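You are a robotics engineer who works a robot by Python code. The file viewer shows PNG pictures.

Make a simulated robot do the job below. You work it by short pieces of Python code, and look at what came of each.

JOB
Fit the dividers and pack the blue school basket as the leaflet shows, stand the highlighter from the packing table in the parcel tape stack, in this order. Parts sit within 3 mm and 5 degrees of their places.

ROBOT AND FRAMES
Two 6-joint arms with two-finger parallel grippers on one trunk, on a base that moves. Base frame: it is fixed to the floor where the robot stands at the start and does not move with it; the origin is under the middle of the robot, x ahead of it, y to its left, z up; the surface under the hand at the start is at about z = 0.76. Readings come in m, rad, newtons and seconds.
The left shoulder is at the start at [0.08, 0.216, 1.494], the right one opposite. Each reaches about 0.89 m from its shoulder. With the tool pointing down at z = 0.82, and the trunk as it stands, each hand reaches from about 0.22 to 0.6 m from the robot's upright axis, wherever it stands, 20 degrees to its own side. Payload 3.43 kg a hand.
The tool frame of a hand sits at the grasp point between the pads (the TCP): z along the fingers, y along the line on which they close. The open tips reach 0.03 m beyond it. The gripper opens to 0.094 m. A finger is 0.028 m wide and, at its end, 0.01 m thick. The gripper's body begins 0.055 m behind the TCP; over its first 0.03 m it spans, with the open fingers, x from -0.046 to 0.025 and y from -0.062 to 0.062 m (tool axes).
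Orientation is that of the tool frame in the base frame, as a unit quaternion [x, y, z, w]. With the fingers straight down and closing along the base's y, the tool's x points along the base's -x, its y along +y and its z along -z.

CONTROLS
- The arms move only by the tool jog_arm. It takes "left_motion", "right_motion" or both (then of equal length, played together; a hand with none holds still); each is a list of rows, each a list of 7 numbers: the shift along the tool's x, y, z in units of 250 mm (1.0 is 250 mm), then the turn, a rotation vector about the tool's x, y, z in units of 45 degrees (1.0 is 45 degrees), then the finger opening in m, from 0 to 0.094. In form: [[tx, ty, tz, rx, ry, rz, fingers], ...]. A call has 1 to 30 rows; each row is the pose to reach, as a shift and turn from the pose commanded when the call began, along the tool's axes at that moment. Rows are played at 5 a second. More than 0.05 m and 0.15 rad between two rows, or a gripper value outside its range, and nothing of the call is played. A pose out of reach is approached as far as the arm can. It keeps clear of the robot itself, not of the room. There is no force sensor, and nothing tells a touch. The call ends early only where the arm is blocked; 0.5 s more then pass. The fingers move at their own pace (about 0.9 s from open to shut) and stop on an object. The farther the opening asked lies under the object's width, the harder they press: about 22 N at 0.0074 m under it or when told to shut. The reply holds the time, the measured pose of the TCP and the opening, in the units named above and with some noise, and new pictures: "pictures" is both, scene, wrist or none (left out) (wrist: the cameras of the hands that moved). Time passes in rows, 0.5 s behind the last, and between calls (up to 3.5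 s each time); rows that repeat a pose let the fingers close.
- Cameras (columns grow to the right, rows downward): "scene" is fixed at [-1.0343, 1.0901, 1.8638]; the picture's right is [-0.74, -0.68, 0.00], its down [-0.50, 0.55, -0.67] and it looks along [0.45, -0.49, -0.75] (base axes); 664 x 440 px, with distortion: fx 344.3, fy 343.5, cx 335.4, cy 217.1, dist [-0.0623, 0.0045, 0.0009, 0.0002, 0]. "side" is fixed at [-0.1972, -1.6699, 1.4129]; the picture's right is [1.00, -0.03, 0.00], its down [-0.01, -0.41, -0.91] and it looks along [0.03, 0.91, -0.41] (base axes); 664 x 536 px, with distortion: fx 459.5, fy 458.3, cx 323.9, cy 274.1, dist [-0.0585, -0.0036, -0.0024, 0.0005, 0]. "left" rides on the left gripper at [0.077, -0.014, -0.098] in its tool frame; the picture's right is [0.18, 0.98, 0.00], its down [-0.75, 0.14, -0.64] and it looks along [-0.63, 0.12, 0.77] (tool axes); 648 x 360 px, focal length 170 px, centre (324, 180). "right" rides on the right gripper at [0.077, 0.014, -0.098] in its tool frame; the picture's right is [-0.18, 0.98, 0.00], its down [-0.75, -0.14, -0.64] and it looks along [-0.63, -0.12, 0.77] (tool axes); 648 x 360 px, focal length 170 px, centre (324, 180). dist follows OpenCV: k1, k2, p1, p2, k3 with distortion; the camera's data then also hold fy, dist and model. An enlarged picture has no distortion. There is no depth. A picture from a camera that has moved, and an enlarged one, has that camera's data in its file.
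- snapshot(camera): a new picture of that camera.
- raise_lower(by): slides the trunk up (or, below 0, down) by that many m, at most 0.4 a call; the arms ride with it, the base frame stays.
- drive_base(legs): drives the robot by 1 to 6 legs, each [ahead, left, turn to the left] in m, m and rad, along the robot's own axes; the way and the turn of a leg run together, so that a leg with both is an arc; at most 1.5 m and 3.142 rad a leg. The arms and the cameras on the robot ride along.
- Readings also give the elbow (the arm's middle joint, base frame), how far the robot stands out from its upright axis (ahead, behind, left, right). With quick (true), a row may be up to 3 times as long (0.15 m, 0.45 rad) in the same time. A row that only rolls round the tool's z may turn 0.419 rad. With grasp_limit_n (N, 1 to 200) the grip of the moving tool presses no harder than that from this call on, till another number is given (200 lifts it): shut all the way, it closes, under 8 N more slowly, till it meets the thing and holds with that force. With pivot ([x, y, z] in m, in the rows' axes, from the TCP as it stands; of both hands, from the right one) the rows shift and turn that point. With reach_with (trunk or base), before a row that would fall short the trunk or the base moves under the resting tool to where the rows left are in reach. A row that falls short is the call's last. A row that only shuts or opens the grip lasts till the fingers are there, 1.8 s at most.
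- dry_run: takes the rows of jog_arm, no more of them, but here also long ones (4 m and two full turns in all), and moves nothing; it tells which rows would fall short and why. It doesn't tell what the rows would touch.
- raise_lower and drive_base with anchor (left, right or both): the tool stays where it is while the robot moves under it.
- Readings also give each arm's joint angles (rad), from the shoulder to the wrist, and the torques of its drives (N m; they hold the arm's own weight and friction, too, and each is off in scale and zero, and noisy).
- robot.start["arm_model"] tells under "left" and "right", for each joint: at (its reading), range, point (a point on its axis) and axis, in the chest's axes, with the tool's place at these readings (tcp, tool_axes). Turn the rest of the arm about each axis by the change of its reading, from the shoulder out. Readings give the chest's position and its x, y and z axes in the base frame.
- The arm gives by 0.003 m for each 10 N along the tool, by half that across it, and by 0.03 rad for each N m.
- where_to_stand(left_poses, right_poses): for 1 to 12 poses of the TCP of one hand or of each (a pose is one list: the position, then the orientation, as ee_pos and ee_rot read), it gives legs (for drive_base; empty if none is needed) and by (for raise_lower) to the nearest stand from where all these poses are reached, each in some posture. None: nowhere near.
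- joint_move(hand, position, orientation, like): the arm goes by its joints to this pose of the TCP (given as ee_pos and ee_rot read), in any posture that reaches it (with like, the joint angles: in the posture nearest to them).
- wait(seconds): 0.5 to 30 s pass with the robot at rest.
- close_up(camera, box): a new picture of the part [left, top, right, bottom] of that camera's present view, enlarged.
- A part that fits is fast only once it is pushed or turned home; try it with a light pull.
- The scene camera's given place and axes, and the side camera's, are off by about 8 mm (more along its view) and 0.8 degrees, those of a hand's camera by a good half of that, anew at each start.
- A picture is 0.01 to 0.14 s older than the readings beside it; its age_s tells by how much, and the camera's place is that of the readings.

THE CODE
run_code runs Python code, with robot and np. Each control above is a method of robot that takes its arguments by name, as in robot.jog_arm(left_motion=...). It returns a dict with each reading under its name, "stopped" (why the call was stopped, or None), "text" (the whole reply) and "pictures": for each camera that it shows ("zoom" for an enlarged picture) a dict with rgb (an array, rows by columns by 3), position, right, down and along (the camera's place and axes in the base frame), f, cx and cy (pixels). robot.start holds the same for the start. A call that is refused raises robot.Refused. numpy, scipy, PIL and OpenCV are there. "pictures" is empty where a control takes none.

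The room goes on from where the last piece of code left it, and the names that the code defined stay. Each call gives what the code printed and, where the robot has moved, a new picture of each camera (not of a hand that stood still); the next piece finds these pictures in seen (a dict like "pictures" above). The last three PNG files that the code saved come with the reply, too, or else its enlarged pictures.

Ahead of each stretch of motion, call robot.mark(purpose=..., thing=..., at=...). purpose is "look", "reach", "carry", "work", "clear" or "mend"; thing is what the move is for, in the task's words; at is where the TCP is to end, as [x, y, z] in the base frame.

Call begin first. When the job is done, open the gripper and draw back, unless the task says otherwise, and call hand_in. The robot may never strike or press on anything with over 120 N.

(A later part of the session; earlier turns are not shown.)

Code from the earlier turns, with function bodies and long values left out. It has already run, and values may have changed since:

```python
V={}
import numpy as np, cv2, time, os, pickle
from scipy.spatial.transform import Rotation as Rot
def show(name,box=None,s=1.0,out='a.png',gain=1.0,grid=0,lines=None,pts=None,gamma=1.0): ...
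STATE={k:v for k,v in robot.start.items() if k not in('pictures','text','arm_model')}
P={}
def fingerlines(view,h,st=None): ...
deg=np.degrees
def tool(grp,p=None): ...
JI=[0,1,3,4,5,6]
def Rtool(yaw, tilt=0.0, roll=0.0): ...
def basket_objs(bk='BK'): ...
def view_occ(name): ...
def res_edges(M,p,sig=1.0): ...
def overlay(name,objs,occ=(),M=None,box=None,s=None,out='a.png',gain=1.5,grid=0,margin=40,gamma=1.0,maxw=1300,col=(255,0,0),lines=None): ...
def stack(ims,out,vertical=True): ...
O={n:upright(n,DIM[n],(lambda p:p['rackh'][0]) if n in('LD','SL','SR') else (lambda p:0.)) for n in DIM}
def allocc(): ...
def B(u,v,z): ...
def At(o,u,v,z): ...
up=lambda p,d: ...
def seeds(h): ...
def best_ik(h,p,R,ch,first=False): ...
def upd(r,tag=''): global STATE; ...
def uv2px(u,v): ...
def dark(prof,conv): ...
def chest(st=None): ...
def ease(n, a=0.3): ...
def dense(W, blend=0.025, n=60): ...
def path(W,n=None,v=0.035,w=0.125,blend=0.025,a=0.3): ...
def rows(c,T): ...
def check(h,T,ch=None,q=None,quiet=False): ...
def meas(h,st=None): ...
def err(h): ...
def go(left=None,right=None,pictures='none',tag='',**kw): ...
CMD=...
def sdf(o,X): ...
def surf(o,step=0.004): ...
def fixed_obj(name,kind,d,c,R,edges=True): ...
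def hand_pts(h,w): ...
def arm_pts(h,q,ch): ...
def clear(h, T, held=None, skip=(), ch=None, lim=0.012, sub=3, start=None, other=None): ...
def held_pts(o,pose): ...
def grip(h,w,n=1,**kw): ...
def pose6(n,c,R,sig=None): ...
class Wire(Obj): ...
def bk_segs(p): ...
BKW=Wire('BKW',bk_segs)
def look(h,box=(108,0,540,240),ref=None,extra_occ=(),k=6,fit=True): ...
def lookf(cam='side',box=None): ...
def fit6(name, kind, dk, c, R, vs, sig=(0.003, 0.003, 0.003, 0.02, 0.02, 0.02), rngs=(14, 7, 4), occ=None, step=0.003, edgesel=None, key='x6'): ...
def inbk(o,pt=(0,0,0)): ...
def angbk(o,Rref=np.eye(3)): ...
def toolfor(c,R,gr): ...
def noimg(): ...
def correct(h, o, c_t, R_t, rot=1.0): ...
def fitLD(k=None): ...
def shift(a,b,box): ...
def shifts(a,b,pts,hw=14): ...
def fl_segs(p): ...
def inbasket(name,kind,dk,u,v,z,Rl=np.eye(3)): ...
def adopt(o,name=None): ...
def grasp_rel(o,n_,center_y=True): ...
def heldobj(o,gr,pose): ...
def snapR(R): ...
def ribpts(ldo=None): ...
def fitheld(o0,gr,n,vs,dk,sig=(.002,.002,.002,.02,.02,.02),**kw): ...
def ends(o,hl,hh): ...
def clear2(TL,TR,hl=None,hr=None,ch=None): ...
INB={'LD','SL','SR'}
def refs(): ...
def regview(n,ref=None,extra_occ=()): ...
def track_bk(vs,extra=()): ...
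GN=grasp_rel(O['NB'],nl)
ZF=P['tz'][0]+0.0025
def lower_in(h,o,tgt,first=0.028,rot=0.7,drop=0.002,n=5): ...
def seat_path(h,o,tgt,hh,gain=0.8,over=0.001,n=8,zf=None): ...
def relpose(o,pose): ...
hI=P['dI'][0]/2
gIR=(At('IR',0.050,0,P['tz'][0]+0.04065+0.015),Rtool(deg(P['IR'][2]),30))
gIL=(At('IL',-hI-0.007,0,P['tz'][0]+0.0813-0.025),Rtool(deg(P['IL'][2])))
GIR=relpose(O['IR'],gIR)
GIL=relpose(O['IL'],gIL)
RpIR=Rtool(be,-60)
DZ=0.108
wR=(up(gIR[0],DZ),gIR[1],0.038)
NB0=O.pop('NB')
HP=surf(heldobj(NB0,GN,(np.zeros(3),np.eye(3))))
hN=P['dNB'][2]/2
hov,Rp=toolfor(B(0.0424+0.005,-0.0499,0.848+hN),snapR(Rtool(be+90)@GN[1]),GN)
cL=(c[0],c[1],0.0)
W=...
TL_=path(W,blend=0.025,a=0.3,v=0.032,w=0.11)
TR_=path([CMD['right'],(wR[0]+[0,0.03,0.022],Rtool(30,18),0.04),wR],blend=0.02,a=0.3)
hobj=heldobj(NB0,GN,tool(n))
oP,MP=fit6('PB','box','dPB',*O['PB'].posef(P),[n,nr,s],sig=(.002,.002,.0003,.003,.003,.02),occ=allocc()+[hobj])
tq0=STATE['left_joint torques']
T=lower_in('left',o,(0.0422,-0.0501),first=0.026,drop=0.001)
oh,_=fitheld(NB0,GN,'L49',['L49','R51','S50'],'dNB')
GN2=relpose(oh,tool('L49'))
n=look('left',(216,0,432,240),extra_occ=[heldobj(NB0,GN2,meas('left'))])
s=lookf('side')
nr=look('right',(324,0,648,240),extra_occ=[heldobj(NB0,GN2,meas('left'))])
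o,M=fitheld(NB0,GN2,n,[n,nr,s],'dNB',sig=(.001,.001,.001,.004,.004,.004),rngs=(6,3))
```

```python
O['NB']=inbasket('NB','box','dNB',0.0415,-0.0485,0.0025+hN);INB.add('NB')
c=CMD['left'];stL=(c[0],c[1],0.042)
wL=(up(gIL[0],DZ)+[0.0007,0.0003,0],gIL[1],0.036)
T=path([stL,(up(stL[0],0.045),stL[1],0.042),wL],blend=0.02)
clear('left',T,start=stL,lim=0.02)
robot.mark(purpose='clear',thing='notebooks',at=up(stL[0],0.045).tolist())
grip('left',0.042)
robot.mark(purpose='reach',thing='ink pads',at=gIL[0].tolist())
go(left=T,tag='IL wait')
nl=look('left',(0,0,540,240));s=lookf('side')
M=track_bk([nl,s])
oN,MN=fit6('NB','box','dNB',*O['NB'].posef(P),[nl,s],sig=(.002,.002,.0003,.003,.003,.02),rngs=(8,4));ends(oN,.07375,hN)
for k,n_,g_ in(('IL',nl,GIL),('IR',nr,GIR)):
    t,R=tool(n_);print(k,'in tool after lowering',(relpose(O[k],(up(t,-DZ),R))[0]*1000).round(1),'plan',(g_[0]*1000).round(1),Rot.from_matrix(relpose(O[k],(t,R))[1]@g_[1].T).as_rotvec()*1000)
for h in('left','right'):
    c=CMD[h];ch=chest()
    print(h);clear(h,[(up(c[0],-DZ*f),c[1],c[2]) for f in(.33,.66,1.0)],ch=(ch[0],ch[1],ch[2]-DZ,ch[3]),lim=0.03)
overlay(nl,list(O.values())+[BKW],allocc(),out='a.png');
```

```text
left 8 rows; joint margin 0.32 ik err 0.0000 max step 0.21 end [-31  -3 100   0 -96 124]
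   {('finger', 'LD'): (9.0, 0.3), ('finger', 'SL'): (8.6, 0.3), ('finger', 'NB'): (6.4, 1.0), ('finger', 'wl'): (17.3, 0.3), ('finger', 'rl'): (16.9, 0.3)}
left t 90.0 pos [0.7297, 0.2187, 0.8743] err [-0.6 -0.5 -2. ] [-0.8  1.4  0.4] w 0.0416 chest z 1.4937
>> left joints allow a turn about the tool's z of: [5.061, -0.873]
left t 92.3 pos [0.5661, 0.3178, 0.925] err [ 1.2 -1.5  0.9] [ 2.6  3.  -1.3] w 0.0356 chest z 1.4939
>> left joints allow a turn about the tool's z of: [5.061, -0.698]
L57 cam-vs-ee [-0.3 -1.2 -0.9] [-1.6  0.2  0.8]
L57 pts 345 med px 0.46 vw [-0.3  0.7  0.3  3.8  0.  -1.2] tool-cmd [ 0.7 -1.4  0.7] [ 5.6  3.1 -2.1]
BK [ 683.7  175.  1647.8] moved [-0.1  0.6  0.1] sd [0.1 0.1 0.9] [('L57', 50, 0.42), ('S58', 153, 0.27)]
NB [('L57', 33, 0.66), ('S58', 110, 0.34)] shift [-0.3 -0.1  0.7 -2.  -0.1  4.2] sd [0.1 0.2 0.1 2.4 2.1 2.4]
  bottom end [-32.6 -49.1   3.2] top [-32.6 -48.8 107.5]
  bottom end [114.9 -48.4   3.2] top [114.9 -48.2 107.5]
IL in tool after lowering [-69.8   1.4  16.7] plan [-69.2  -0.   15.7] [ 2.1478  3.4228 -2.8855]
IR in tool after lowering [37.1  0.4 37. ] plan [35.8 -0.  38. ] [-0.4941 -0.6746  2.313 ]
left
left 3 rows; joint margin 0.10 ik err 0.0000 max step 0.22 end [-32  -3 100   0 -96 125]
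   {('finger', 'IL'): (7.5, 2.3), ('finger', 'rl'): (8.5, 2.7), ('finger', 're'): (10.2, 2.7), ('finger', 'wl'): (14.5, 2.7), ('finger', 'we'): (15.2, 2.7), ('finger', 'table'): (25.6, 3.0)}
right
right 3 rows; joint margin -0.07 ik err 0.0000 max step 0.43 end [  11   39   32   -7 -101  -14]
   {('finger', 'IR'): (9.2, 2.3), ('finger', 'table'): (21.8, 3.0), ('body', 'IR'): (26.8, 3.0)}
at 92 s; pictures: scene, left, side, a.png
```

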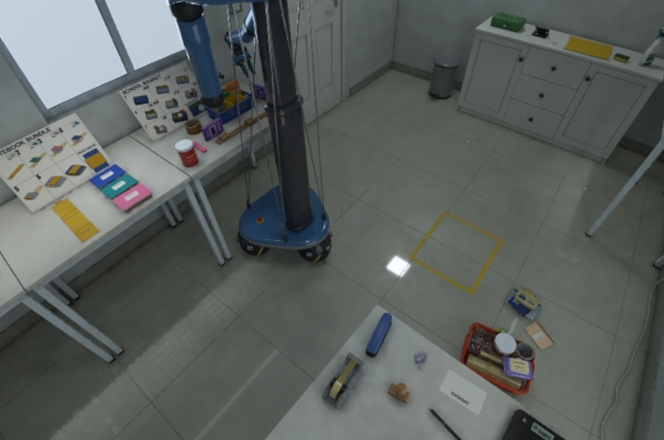

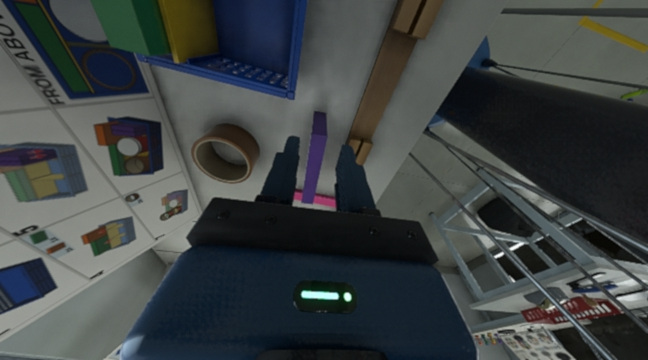

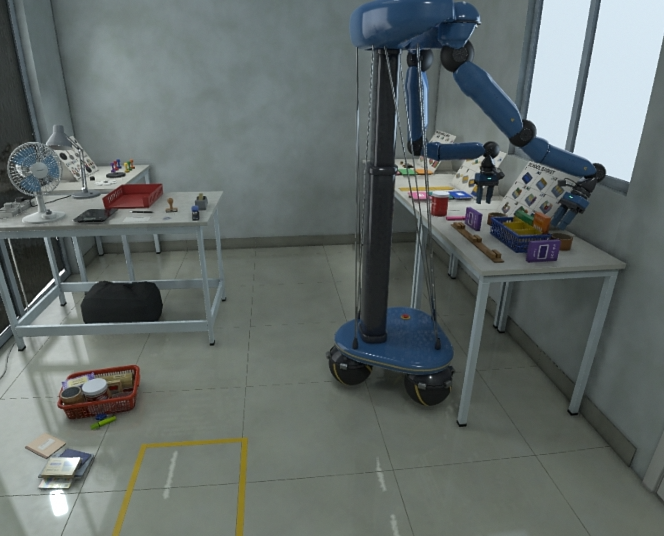

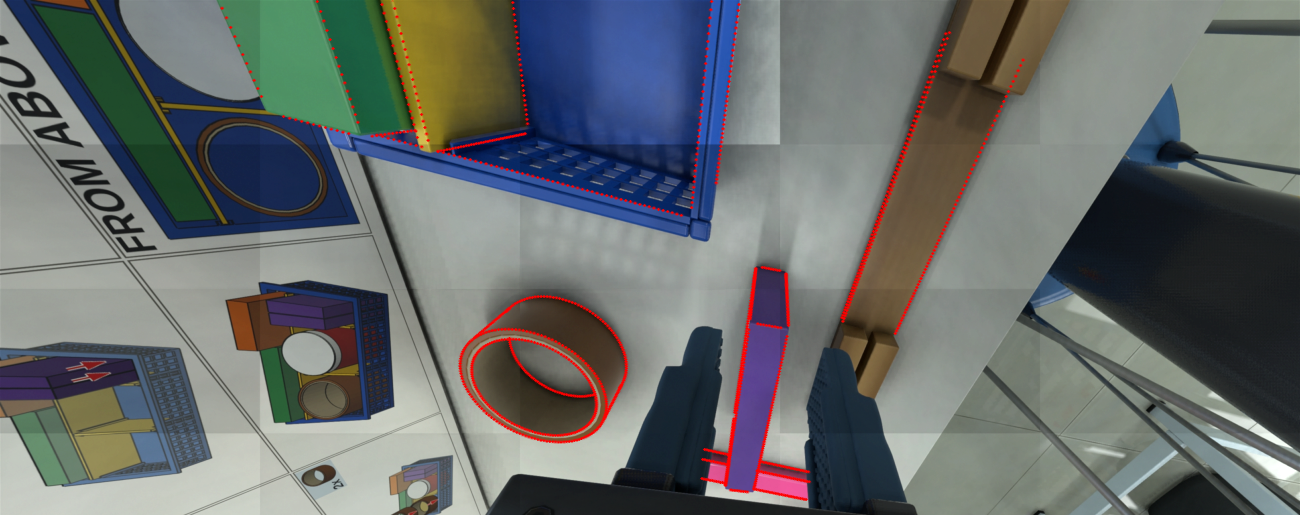

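```python
def trunk(by):
    z0=STATE['chest position'][2]
    r=upd(robot.raise_lower(by=by),'trunk')
    if r['stopped']: print('STOPPED',r['stopped'])
    for h in CMD: CMD[h]=(up(CMD[h][0],by),CMD[h][1],CMD[h][2])
    print('t',r['t'],'chest',z0,'->',r['chest position'],[(h,*err(h)) for h in CMD])
    return r
robot.mark(purpose='reach',thing='ink pads',at=gIR[0].tolist())
trunk(-DZ)
nr=look('right',(108,0,648,240));nl=look('left',(108,0,540,240));s=lookf('side',(470,185,600,275))
for k,n_,g_ in(('IL',nl,GIL),('IR',nr,GIR)):
    t,R=tool(n_);print(k,'in tool',(relpose(O[k],(t,R))[0]*1000).round(1),'plan',(g_[0]*1000).round(1),Rot.from_matrix(relpose(O[k],(t,R))[1]@g_[1].T).as_rotvec()*1000)
stack([overlay(nl,[O['IL'],BKW],allocc(),box=(700,0,1900,1400),out=None),overlay(nr,[O['IR'],BKW],allocc(),box=(700,0,1900,1400),out=None)],'a.png',False)
show(s,out='b.png',gain=1.6,s=1.5,lines=fingerlines(s,'right'));
```

```text
t 94.2 chest 1.4939 -> [0.2025, 0.2493, 1.3853] [('right', array([-0.1,  0.2,  0.3]), array([-0.6, -0.6,  3. ])), ('left', array([ 0.3, -0.9,  0.3]), array([-0.2,  2.8, -1.3]))]
R59 cam-vs-ee [ 0.4  0.5 -1.4] [-1.3  0.2 -0.6]
R59 pts 129 med px 0.74 vw [ 0.9 -0.3 -0.  -1.5 -1.1 -0.1] tool-cmd [ 0.9  0.1 -0.4] [-2.8 -1.6  2.6]
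L60 cam-vs-ee [ 1.5 -0.   0.5] [ 1.9 -3.8 -1. ]
L60 pts 170 med px 0.35 vw [-0.4  0.3  1.   1.2  1.  -0.7] tool-cmd [ 0.7 -0.6  1.5] [ 2.   1.9 -2.5]
IL in tool [-69.6   1.4  17.4] plan [-69.2  -0.   15.7] [ 1.6143  2.2245 -2.4842]
IR in tool [36.9  0.2 38.1] plan [35.8 -0.  38. ] [-3.8561  1.2365  0.7773]
at 94 s; pictures: scene, right, left, side, a.png, b.png
```

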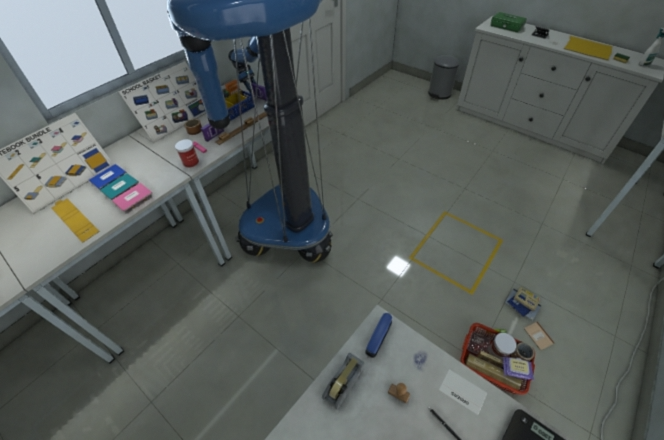

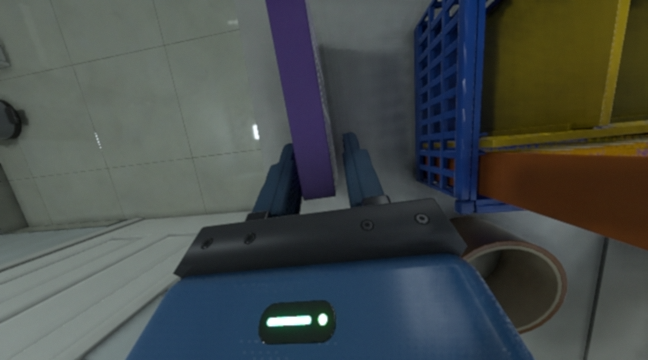

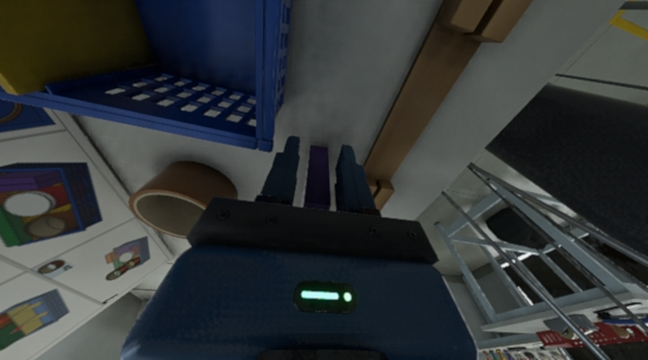

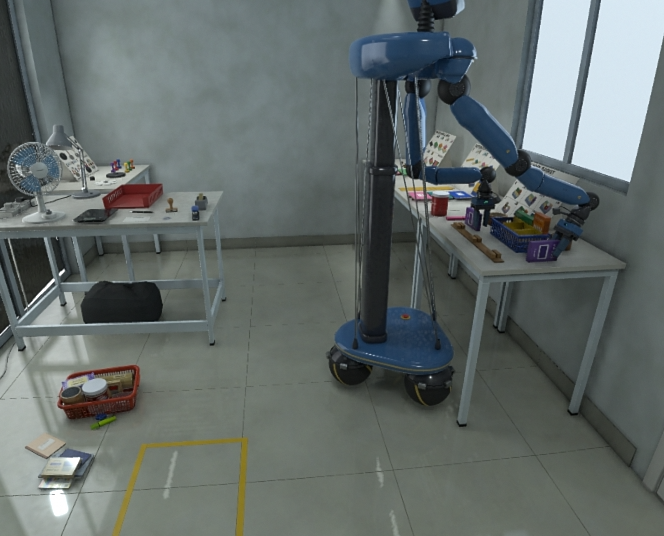

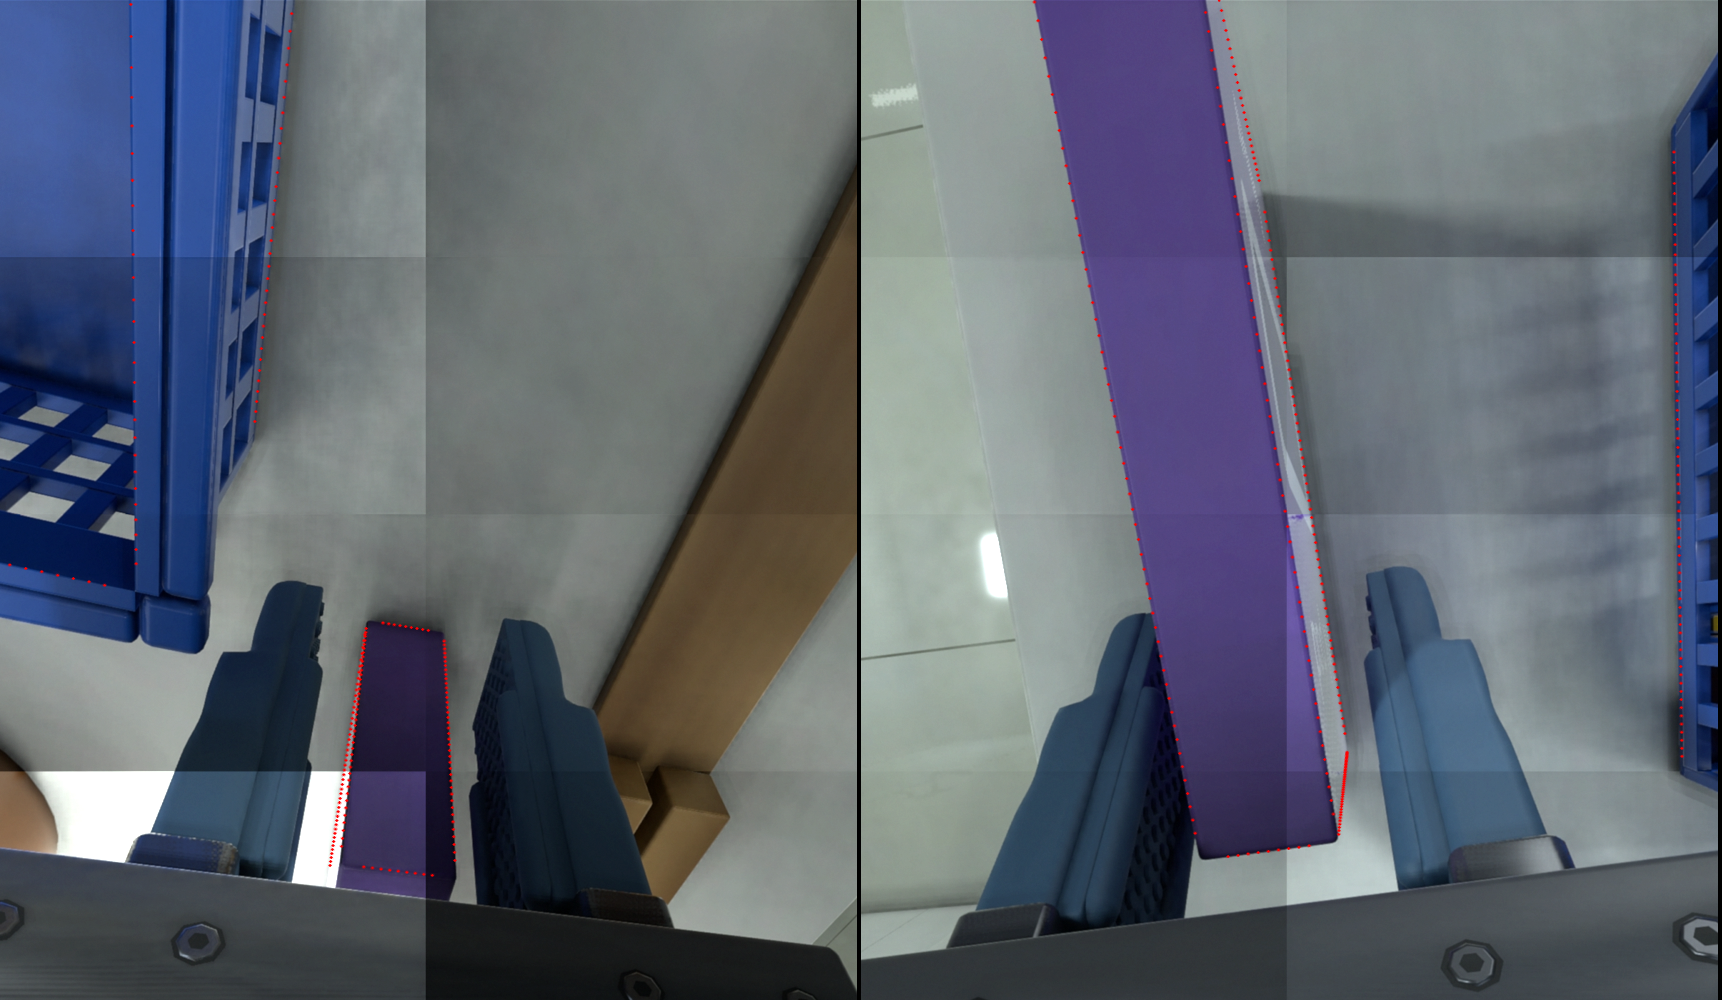

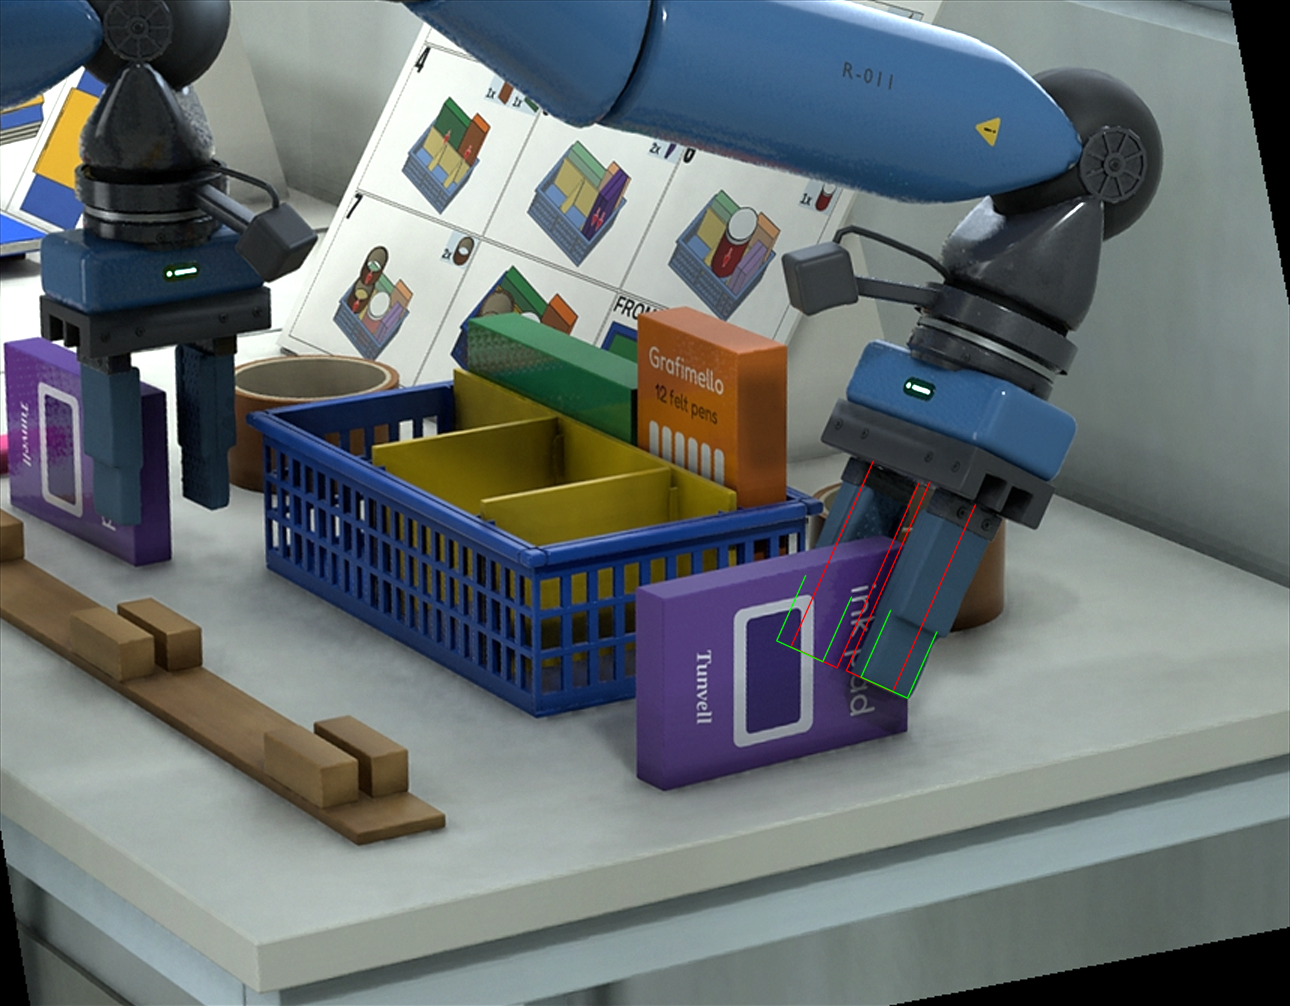

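```python
be=deg(P['BK'][2])-90
IR0=O.pop('IR');GIR2=grasp_rel(IR0,nr);HP=surf(heldobj(IR0,GIR2,(np.zeros(3),np.eye(3))))
hov,Rp=toolfor(B(-0.1102,0.017,0.848+hI),snapR(RpIR@GIR2[1]),GIR2)
c=CMD['right'];cR=(c[0],c[1],0.0);yI=deg(P['IR'][2])
W=[cR,(up(cR[0],0.032),Rtool(yI,27),0.0),(np.array([0.712,-0.034,0.925]),Rtool(yI-1,-15),0.0),(np.array([0.668,-0.005,0.966]),Rtool(be,-56),0.0),(hov,Rp,0.0)]
T=path(W,blend=0.02,a=0.3,v=0.028,w=0.11)
clear('right',T,held=HP,start=cR,lim=0.02)
Q=check('right',T);print(np.round(deg(np.array(Q)[:,JI])).astype(int).T)
print([round(float((t[0]+HP@t[1].T)[:,2].min()),3) for t in T])
T2=[(up(hov,-0.0857*f),Rp,0.0) for f in(.25,.5,.75,1)];clear('right',T2,held=HP,start=(hov,Rp,0.0),lim=0.03)
print(robot.dry_run(right_motion=rows(cR,T+T2[-1:]))['text'])
```

```text
right 18 rows; joint margin 0.06 ik err 0.0000 max step 0.21 end [  2 -28 127   3 -39  -3]
   {('held', 'table'): (3.2, 0.3), ('held', 're'): (13.7, 17.7), ('held', 'LD'): (9.7, 18.0), ('held', 'wl'): (15.4, 18.0), ('held', 'rl'): (15.4, 18.0), ('held', 'we'): (13.7, 17.7), ('held', 'PB'): (14.1, 18.0)}
right 18 rows; joint margin 0.06 ik err 0.0000 max step 0.21 end [  2 -28 127   3 -39  -3]
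[[  11   12   12   13   14   14   16   17   18   18   19   20   20   21   16   10    5    2]
 [  36   32   28   23   18   14   10    6    2   -3   -7  -12  -17  -21  -25  -27  -27  -28]
 [  40   51   63   74   84   93  100  107  113  117  121  124  126  127  128  128  127  127]
 [  -7   -7   -6   -4   -3   -1    1    4    6    8   10   13   16   19   18   12    7    3]
 [-105 -109 -111 -112 -111 -109 -106 -102  -97  -91  -84  -76  -67  -57  -48  -44  -41  -39]
 [ -14  -15  -16  -16  -17  -17  -17  -18  -18  -18  -19  -20  -21  -24  -21  -14   -8   -3]]
[0.769, 0.78, 0.786, 0.787, 0.789, 0.792, 0.796, 0.802, 0.807, 0.811, 0.816, 0.823, 0.832, 0.842, 0.849, 0.848, 0.848, 0.848]
right 4 rows; joint margin 0.41 ik err 0.0000 max step 1.59 end [  2 -27 111   4 -25  -5]
   {('held', 'LD'): (7.8, 4.0), ('held', 'SR'): (24.9, 0.3), ('held', 'PB'): (14.1, 1.3), ('held', 'wl'): (7.2, 0.7), ('held', 'rl'): (7.2, 0.7), ('held', 'we'): (2.2, 3.7), ('held', 're'): (2.2, 3.7), ('held', 'table'): (2.3, 4.0), ('finger', 'we'): (13.3, 4.0), ('finger', 're'): (13.3, 4.0), ('finger', 'SR'): (22.9, 4.0)}
every row is in reach
at 94 s; pictures: scene, side
```

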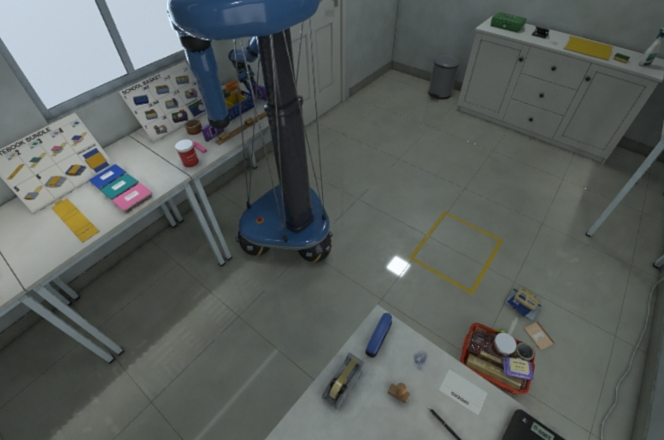

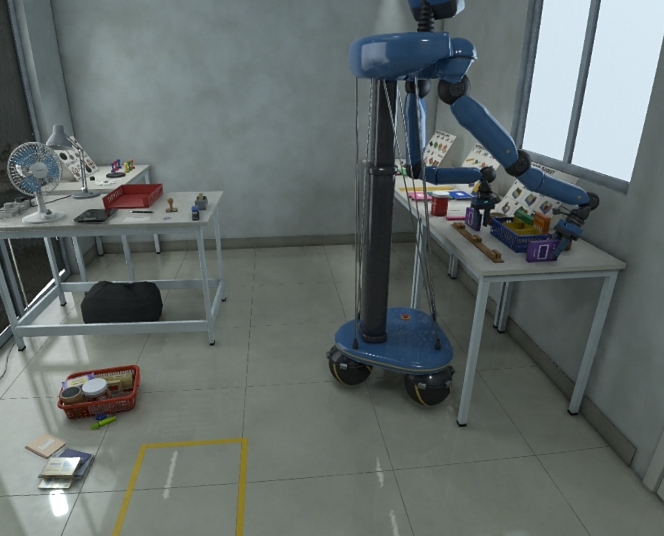

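```python
r=grip('right',0.0)
assert 0.018<r['right_width']<0.026
robot.mark(purpose='carry',thing='ink pad',at=up(hov,ZF-0.848).tolist())
go(right=T,tag='IR carry')
n=look('right',(108,0,540,240),extra_occ=[heldobj(IR0,GIR2,meas('right'))]);s=lookf('side')
M=track_bk([n,s],extra=[heldobj(IR0,GIR2,tool(n))])
o,M=fitheld(IR0,GIR2,n,[n,s],'dI',sig=(.002,.002,.002,.02,.03,.02))
def endsI(o,sg):
    for w in(-1,1): print('  bottom',inbk(o,(-sg*hI,0,w*.04065)).round(1),'top',inbk(o,(sg*hI,0,w*.04065)).round(1))
endsI(o,1)
overlay(n,[o,O['SR'],BKW],allocc()+[o],M,box=(500,0,2100,1400),out='a.png',gain=2)
overlay(s,[o,O['SR'],BKW],allocc()+[o],M,out='b.png');
```

```text
right t 94.8 pos [0.7429, -0.0342, 0.8156] err [0.2 0.2 0.1] [-0.6 -0.6  3. ] w 0.024 chest z 1.3853
>> right joints allow a turn about the tool's z of: [3.142, -2.618]
right t 98.8 pos [0.6596, 0.0632, 0.9592] err [-1.   0.5 -1.9] [-3.1  0.1  4.3] w 0.0234 chest z 1.3853
>> right joints allow a turn about the tool's z of: [2.967, -2.967]
R62 cam-vs-ee [-0.6  1.2  2. ] [ 0.5  0.6 -1.9]
numpy/_core/fromnumeric.py:3860: RuntimeWarning: Mean of empty slice.
  return _methods._mean(a, axis=axis, dtype=dtype,
numpy/_core/_methods.py:144: RuntimeWarning: invalid value encountered in scalar divide
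  ret = ret.dtype.type(ret / rcount)
R62 pts 0 med px nan vw [0. 0. 0. 0. 0. 0.] tool-cmd [-1.3  1.1 -0.9] [-2.9  0.4  3.4]
BK [ 683.7  174.5 1647.6] moved [ 0.1 -0.5 -0.3] sd [0.2 0.3 2.1] [('S63', 166, 0.21)]
IR [('R62', 109, 0.28), ('S63', 153, 0.29)] shift [-0.2  0.1 -0.  -0.2  2.4 -4.5] sd [0.1 0.  0.1 0.7 2.1 0.6]
  in tool [37.   0.1 38.2] was [36.9  0.  38.1] centre uvz [-108.5   18.2  149.2] ang [ 0.17 -0.09  0.2 ]
  bottom [-108.2  -22.2   86.9] top [-108.4  -22.6  211.3]
  bottom [-108.5   59.1   87.2] top [-108.7   58.7  211.5]
at 99 s; pictures: scene, right, side, a.png, b.png
```

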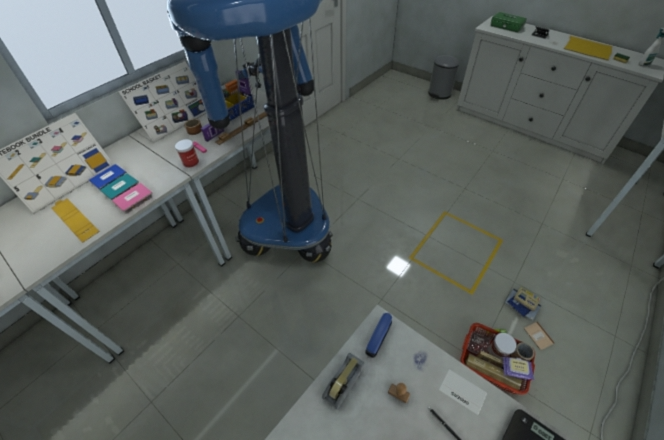

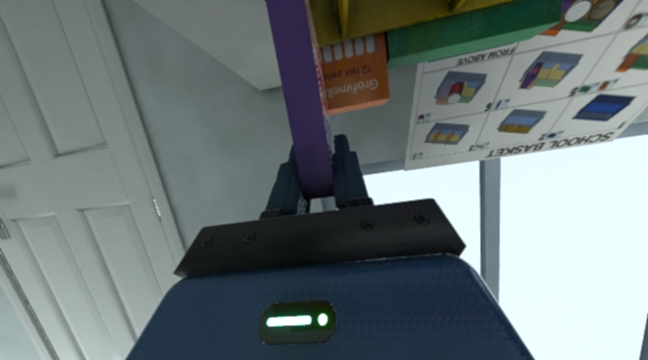

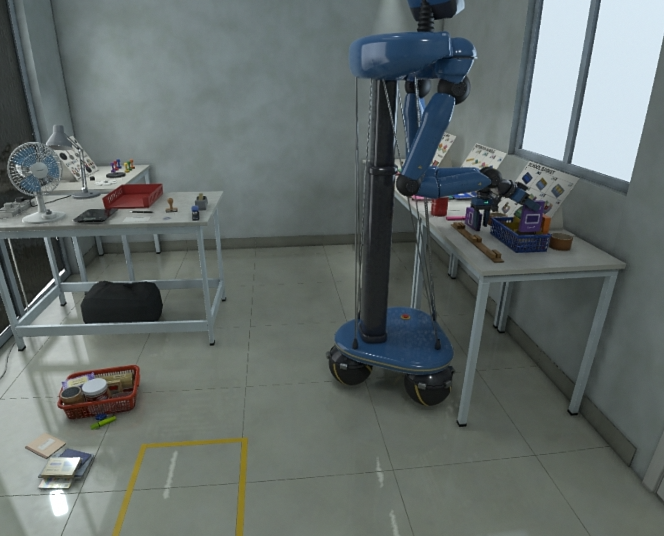

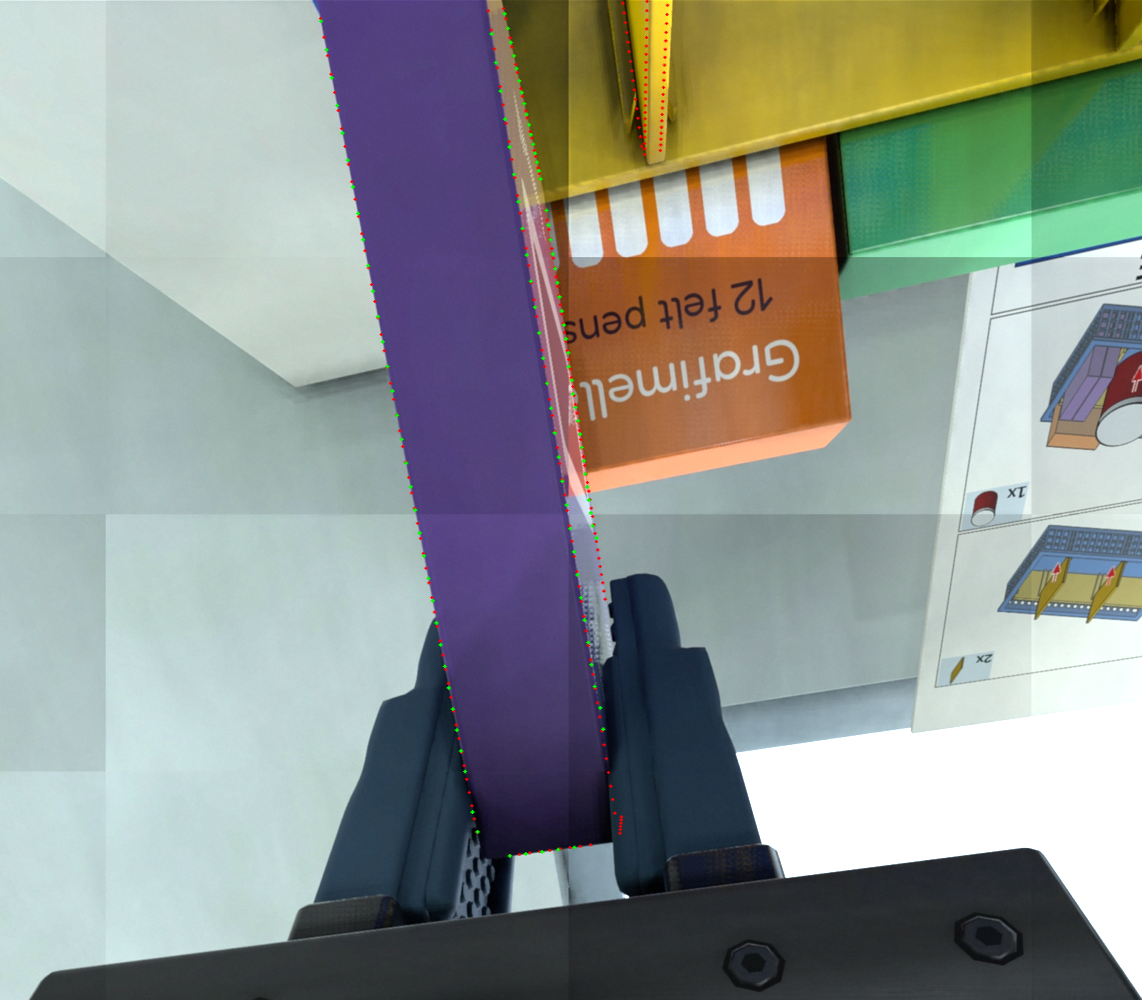

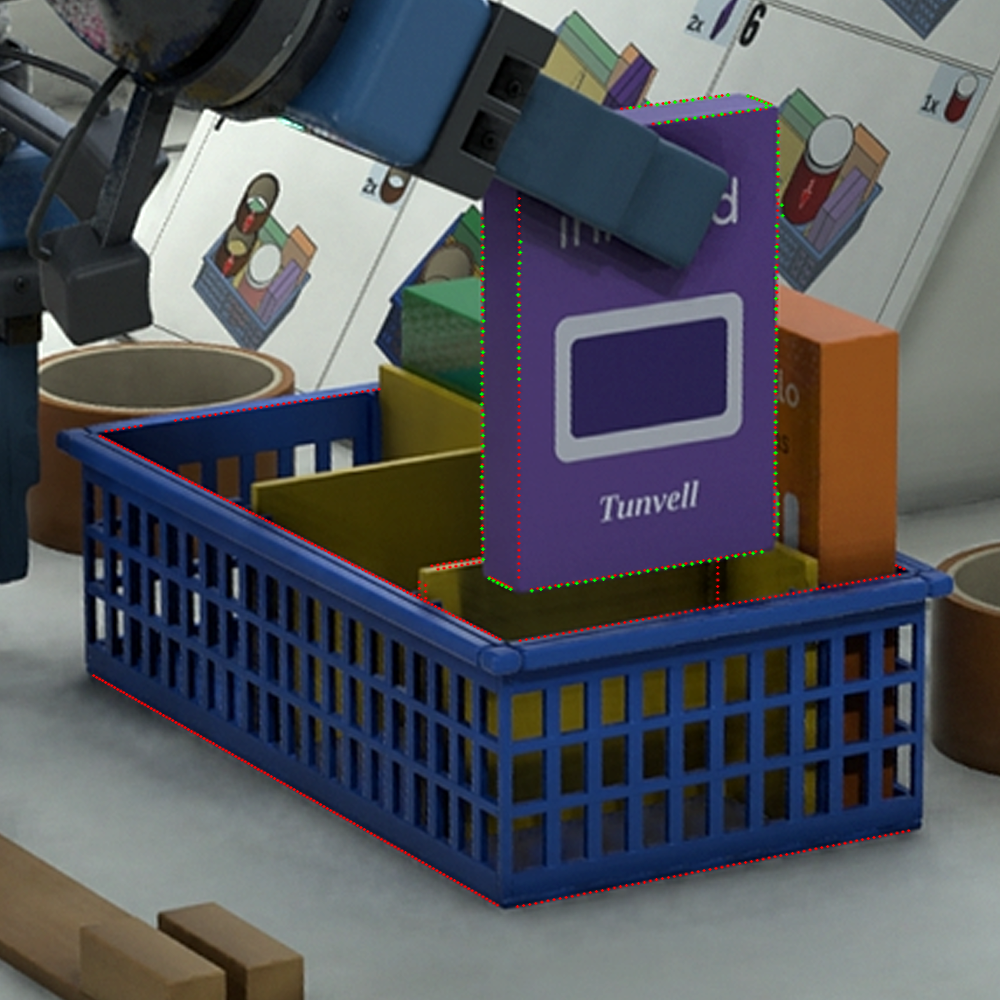

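```python
GIR3=relpose(o,tool(n))
c=CMD['right'];c0=o.posef(P)[0];tg=B(-0.1094,0.017,ZF+hI+0.010);d=tg-c0;print(d*1000)
go(right=path([c,(c[0]+d,c[1],0.0)],n=8,a=0.5),tag='IR lower');print(STATE['right_joint torques'])
def lookB(h,box=(108,0,540,240),extra_occ=()):
    n=look(h,box,fit=False);regview(n,ref=refs()+[O[k] for k in('PB','NB') if k in O],extra_occ=extra_occ);return n
n=lookB('right',extra_occ=[heldobj(IR0,GIR3,meas('right'))]);s=lookf('side')
o,M=fitheld(IR0,GIR3,n,[n,s],'dI',sig=(.001,.001,.001,.004,.004,.004),rngs=(8,4));endsI(o,1)
overlay(n,[o,O['SR'],O['PB'],O['NB'],BKW],allocc()+[o],M+V[n]['M'],box=(500,0,2500,1400),out='a.png',gain=2)
overlay(s,[o,O['SR'],BKW],allocc()+[o],M,out='b.png');
```

```text
[  1.3105  -0.8234 -74.5344]
right t 100.7 pos [0.6629, 0.0625, 0.8857] err [ 1.   0.7 -0.9] [-4.9  0.   3.3] w 0.0234 chest z 1.3853
>> right joints allow a turn about the tool's z of: [3.142, -2.793]
[1.47, 3.16, -0.46, 7.04, 0.17, 1.18, -0.02]
R64 cam-vs-ee [ 0.4  0.4 -0.2] [ 2.1  3.  -0.8]
R64 pts 101 med px 0.54 vw [ 0.2 -0.3  0.1 -0.8 -0.4 -0.3] tool-cmd [ 1.4  0.6 -0.9] [-4.6  1.1  2.6]
IR [('R64', 62, 0.39), ('S65', 74, 0.35)] shift [ 0.2  0.1  0.4  1.  -7.   1.6] sd [0.1 0.  0.1 0.8 2.5 1.2]
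  in tool [37.1  0.3 37.8] was [37.   0.1 38.2] centre uvz [-110.1   14.8   74.8] ang [-0.18  0.09  0.21]
  bottom [-110.1  -26.    12.8] top [-109.9  -25.6  137.2]
  bottom [-110.4   55.3   12.5] top [-110.2   55.7  136.9]
at 101 s; pictures: scene, right, side, a.png, b.png
```

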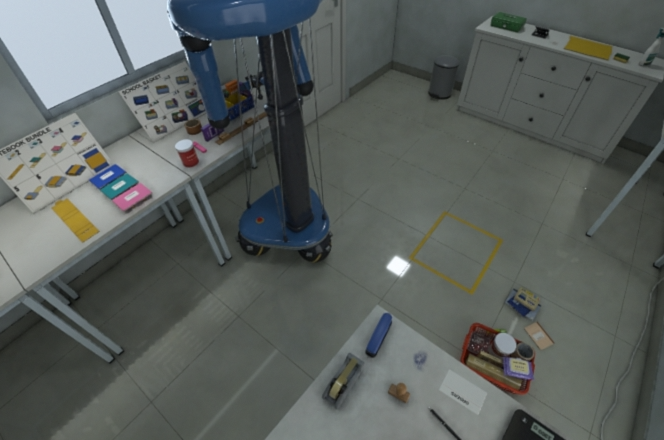

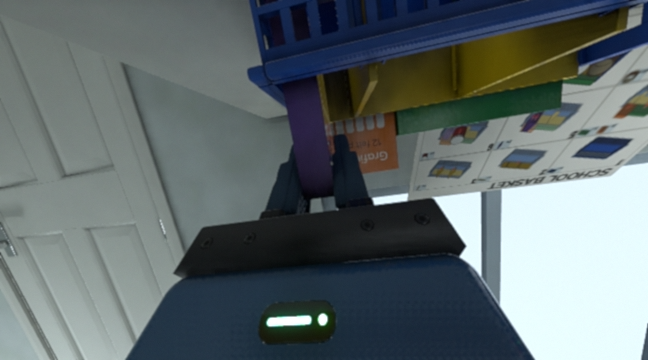

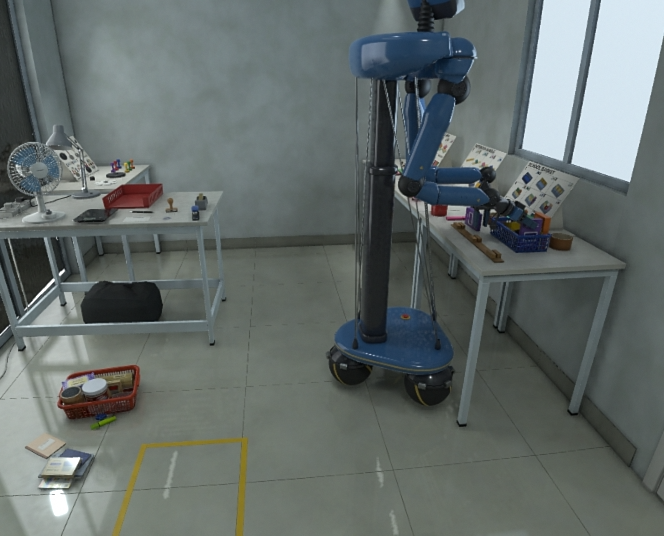

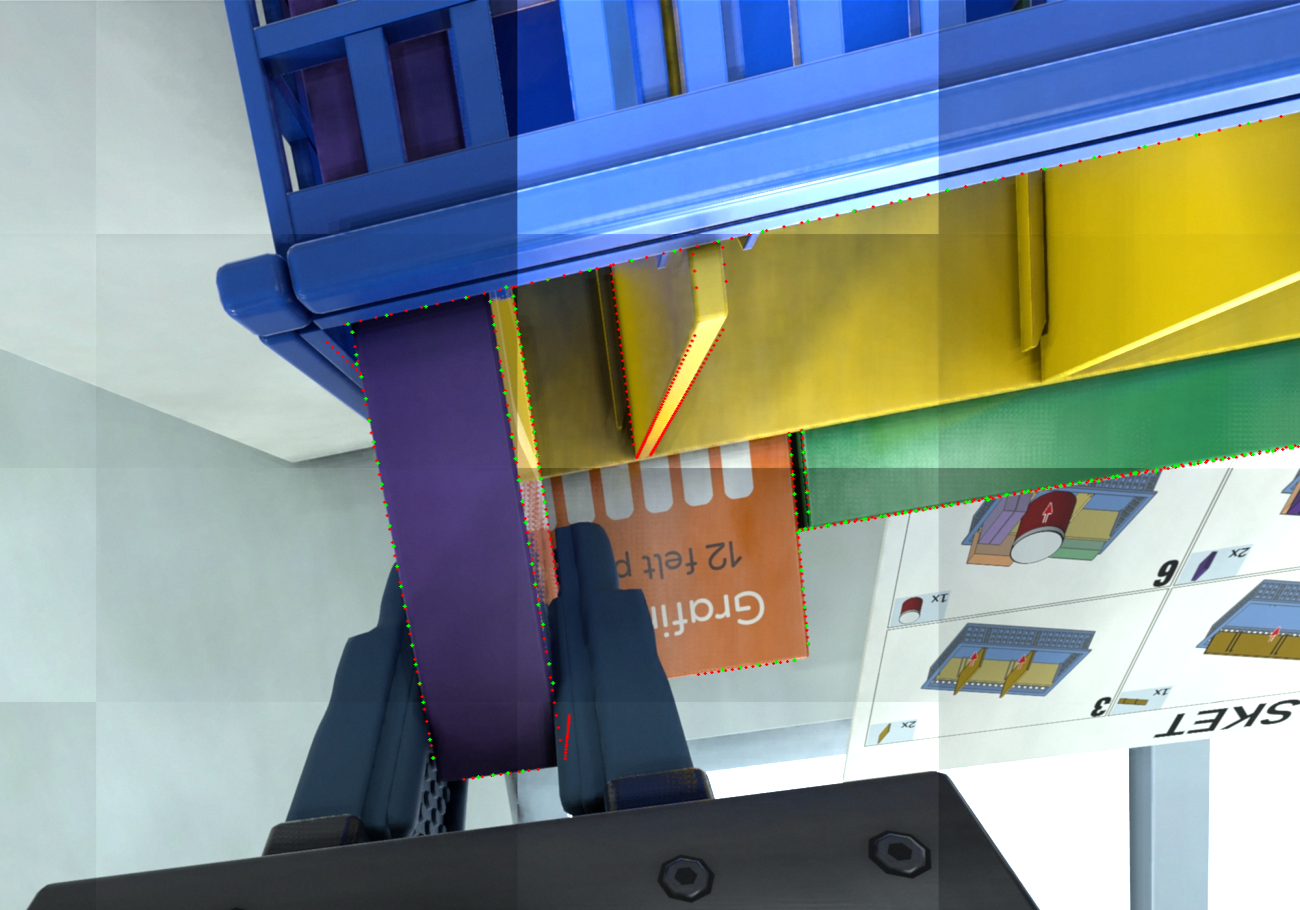

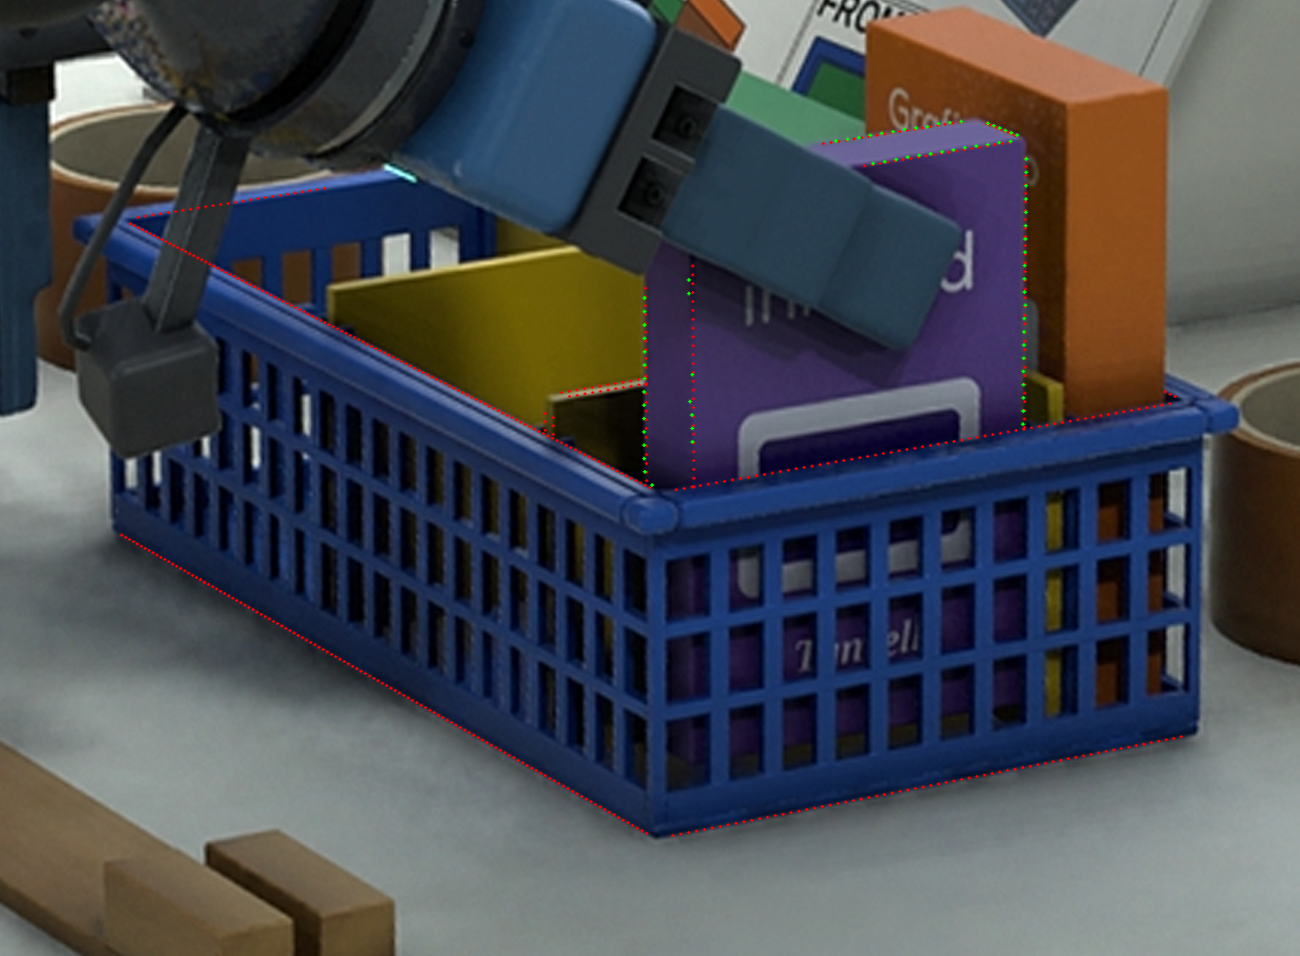

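```python
go(right=seat_path('right',o,(-0.1103,0.017),hI,gain=0.65,over=0.0003,n=3),tag='IR seat');print(STATE['right_joint torques'])
n=lookB('right',extra_occ=[heldobj(IR0,GIR3,meas('right'))]);s=lookf('side')
o,M=fitheld(IR0,GIR3,n,[n,s],'dI',sig=(.001,.001,.001,.004,.004,.004),rngs=(8,4));endsI(o,1)
overlay(s,[o,O['SR'],BKW],allocc()+[o],M,out='b.png',maxw=900);
```

```text
seat move [ -1.4  -0.2 -10.5]
right t 101.5 pos [0.6624, 0.0617, 0.877] err [1.9 0.1 0.9] [-3.1 -1.6  4.3] w 0.0234 chest z 1.3853
>> right joints allow a turn about the tool's z of: [3.142, -2.793]
[1.47, 3.45, -0.32, 6.16, 0.11, 0.73, -0.04]
R66 cam-vs-ee [-2.4  0.6 -0.1] [-2.2  2.4 -1.1]
R66 pts 76 med px 0.71 vw [ 2.5  1.2 -0.8 -0.6  3.1 -0.8] tool-cmd [ 3.2  1.6 -0. ] [-4.8  2.6  3. ]
IR [('R66', 45, 0.26), ('S67', 69, 0.28)] shift [-0.4  0.4  2.1 -3.8 -6.   1.5] sd [0.1 0.1 0.1 1.2 2.6 2.1]
  in tool [38.4  0.5 36.6] was [37.   0.1 38.2] centre uvz [-109.1   16.1   64.7] ang [-0.03  0.09 -0.04]
  bottom [-109.2  -24.6    2.6] top [-109.   -24.6  126.9]
  bottom [-109.1   56.7    2.5] top [-108.9   56.7  126.9]
at 102 s; pictures: scene, right, side, b.png
```

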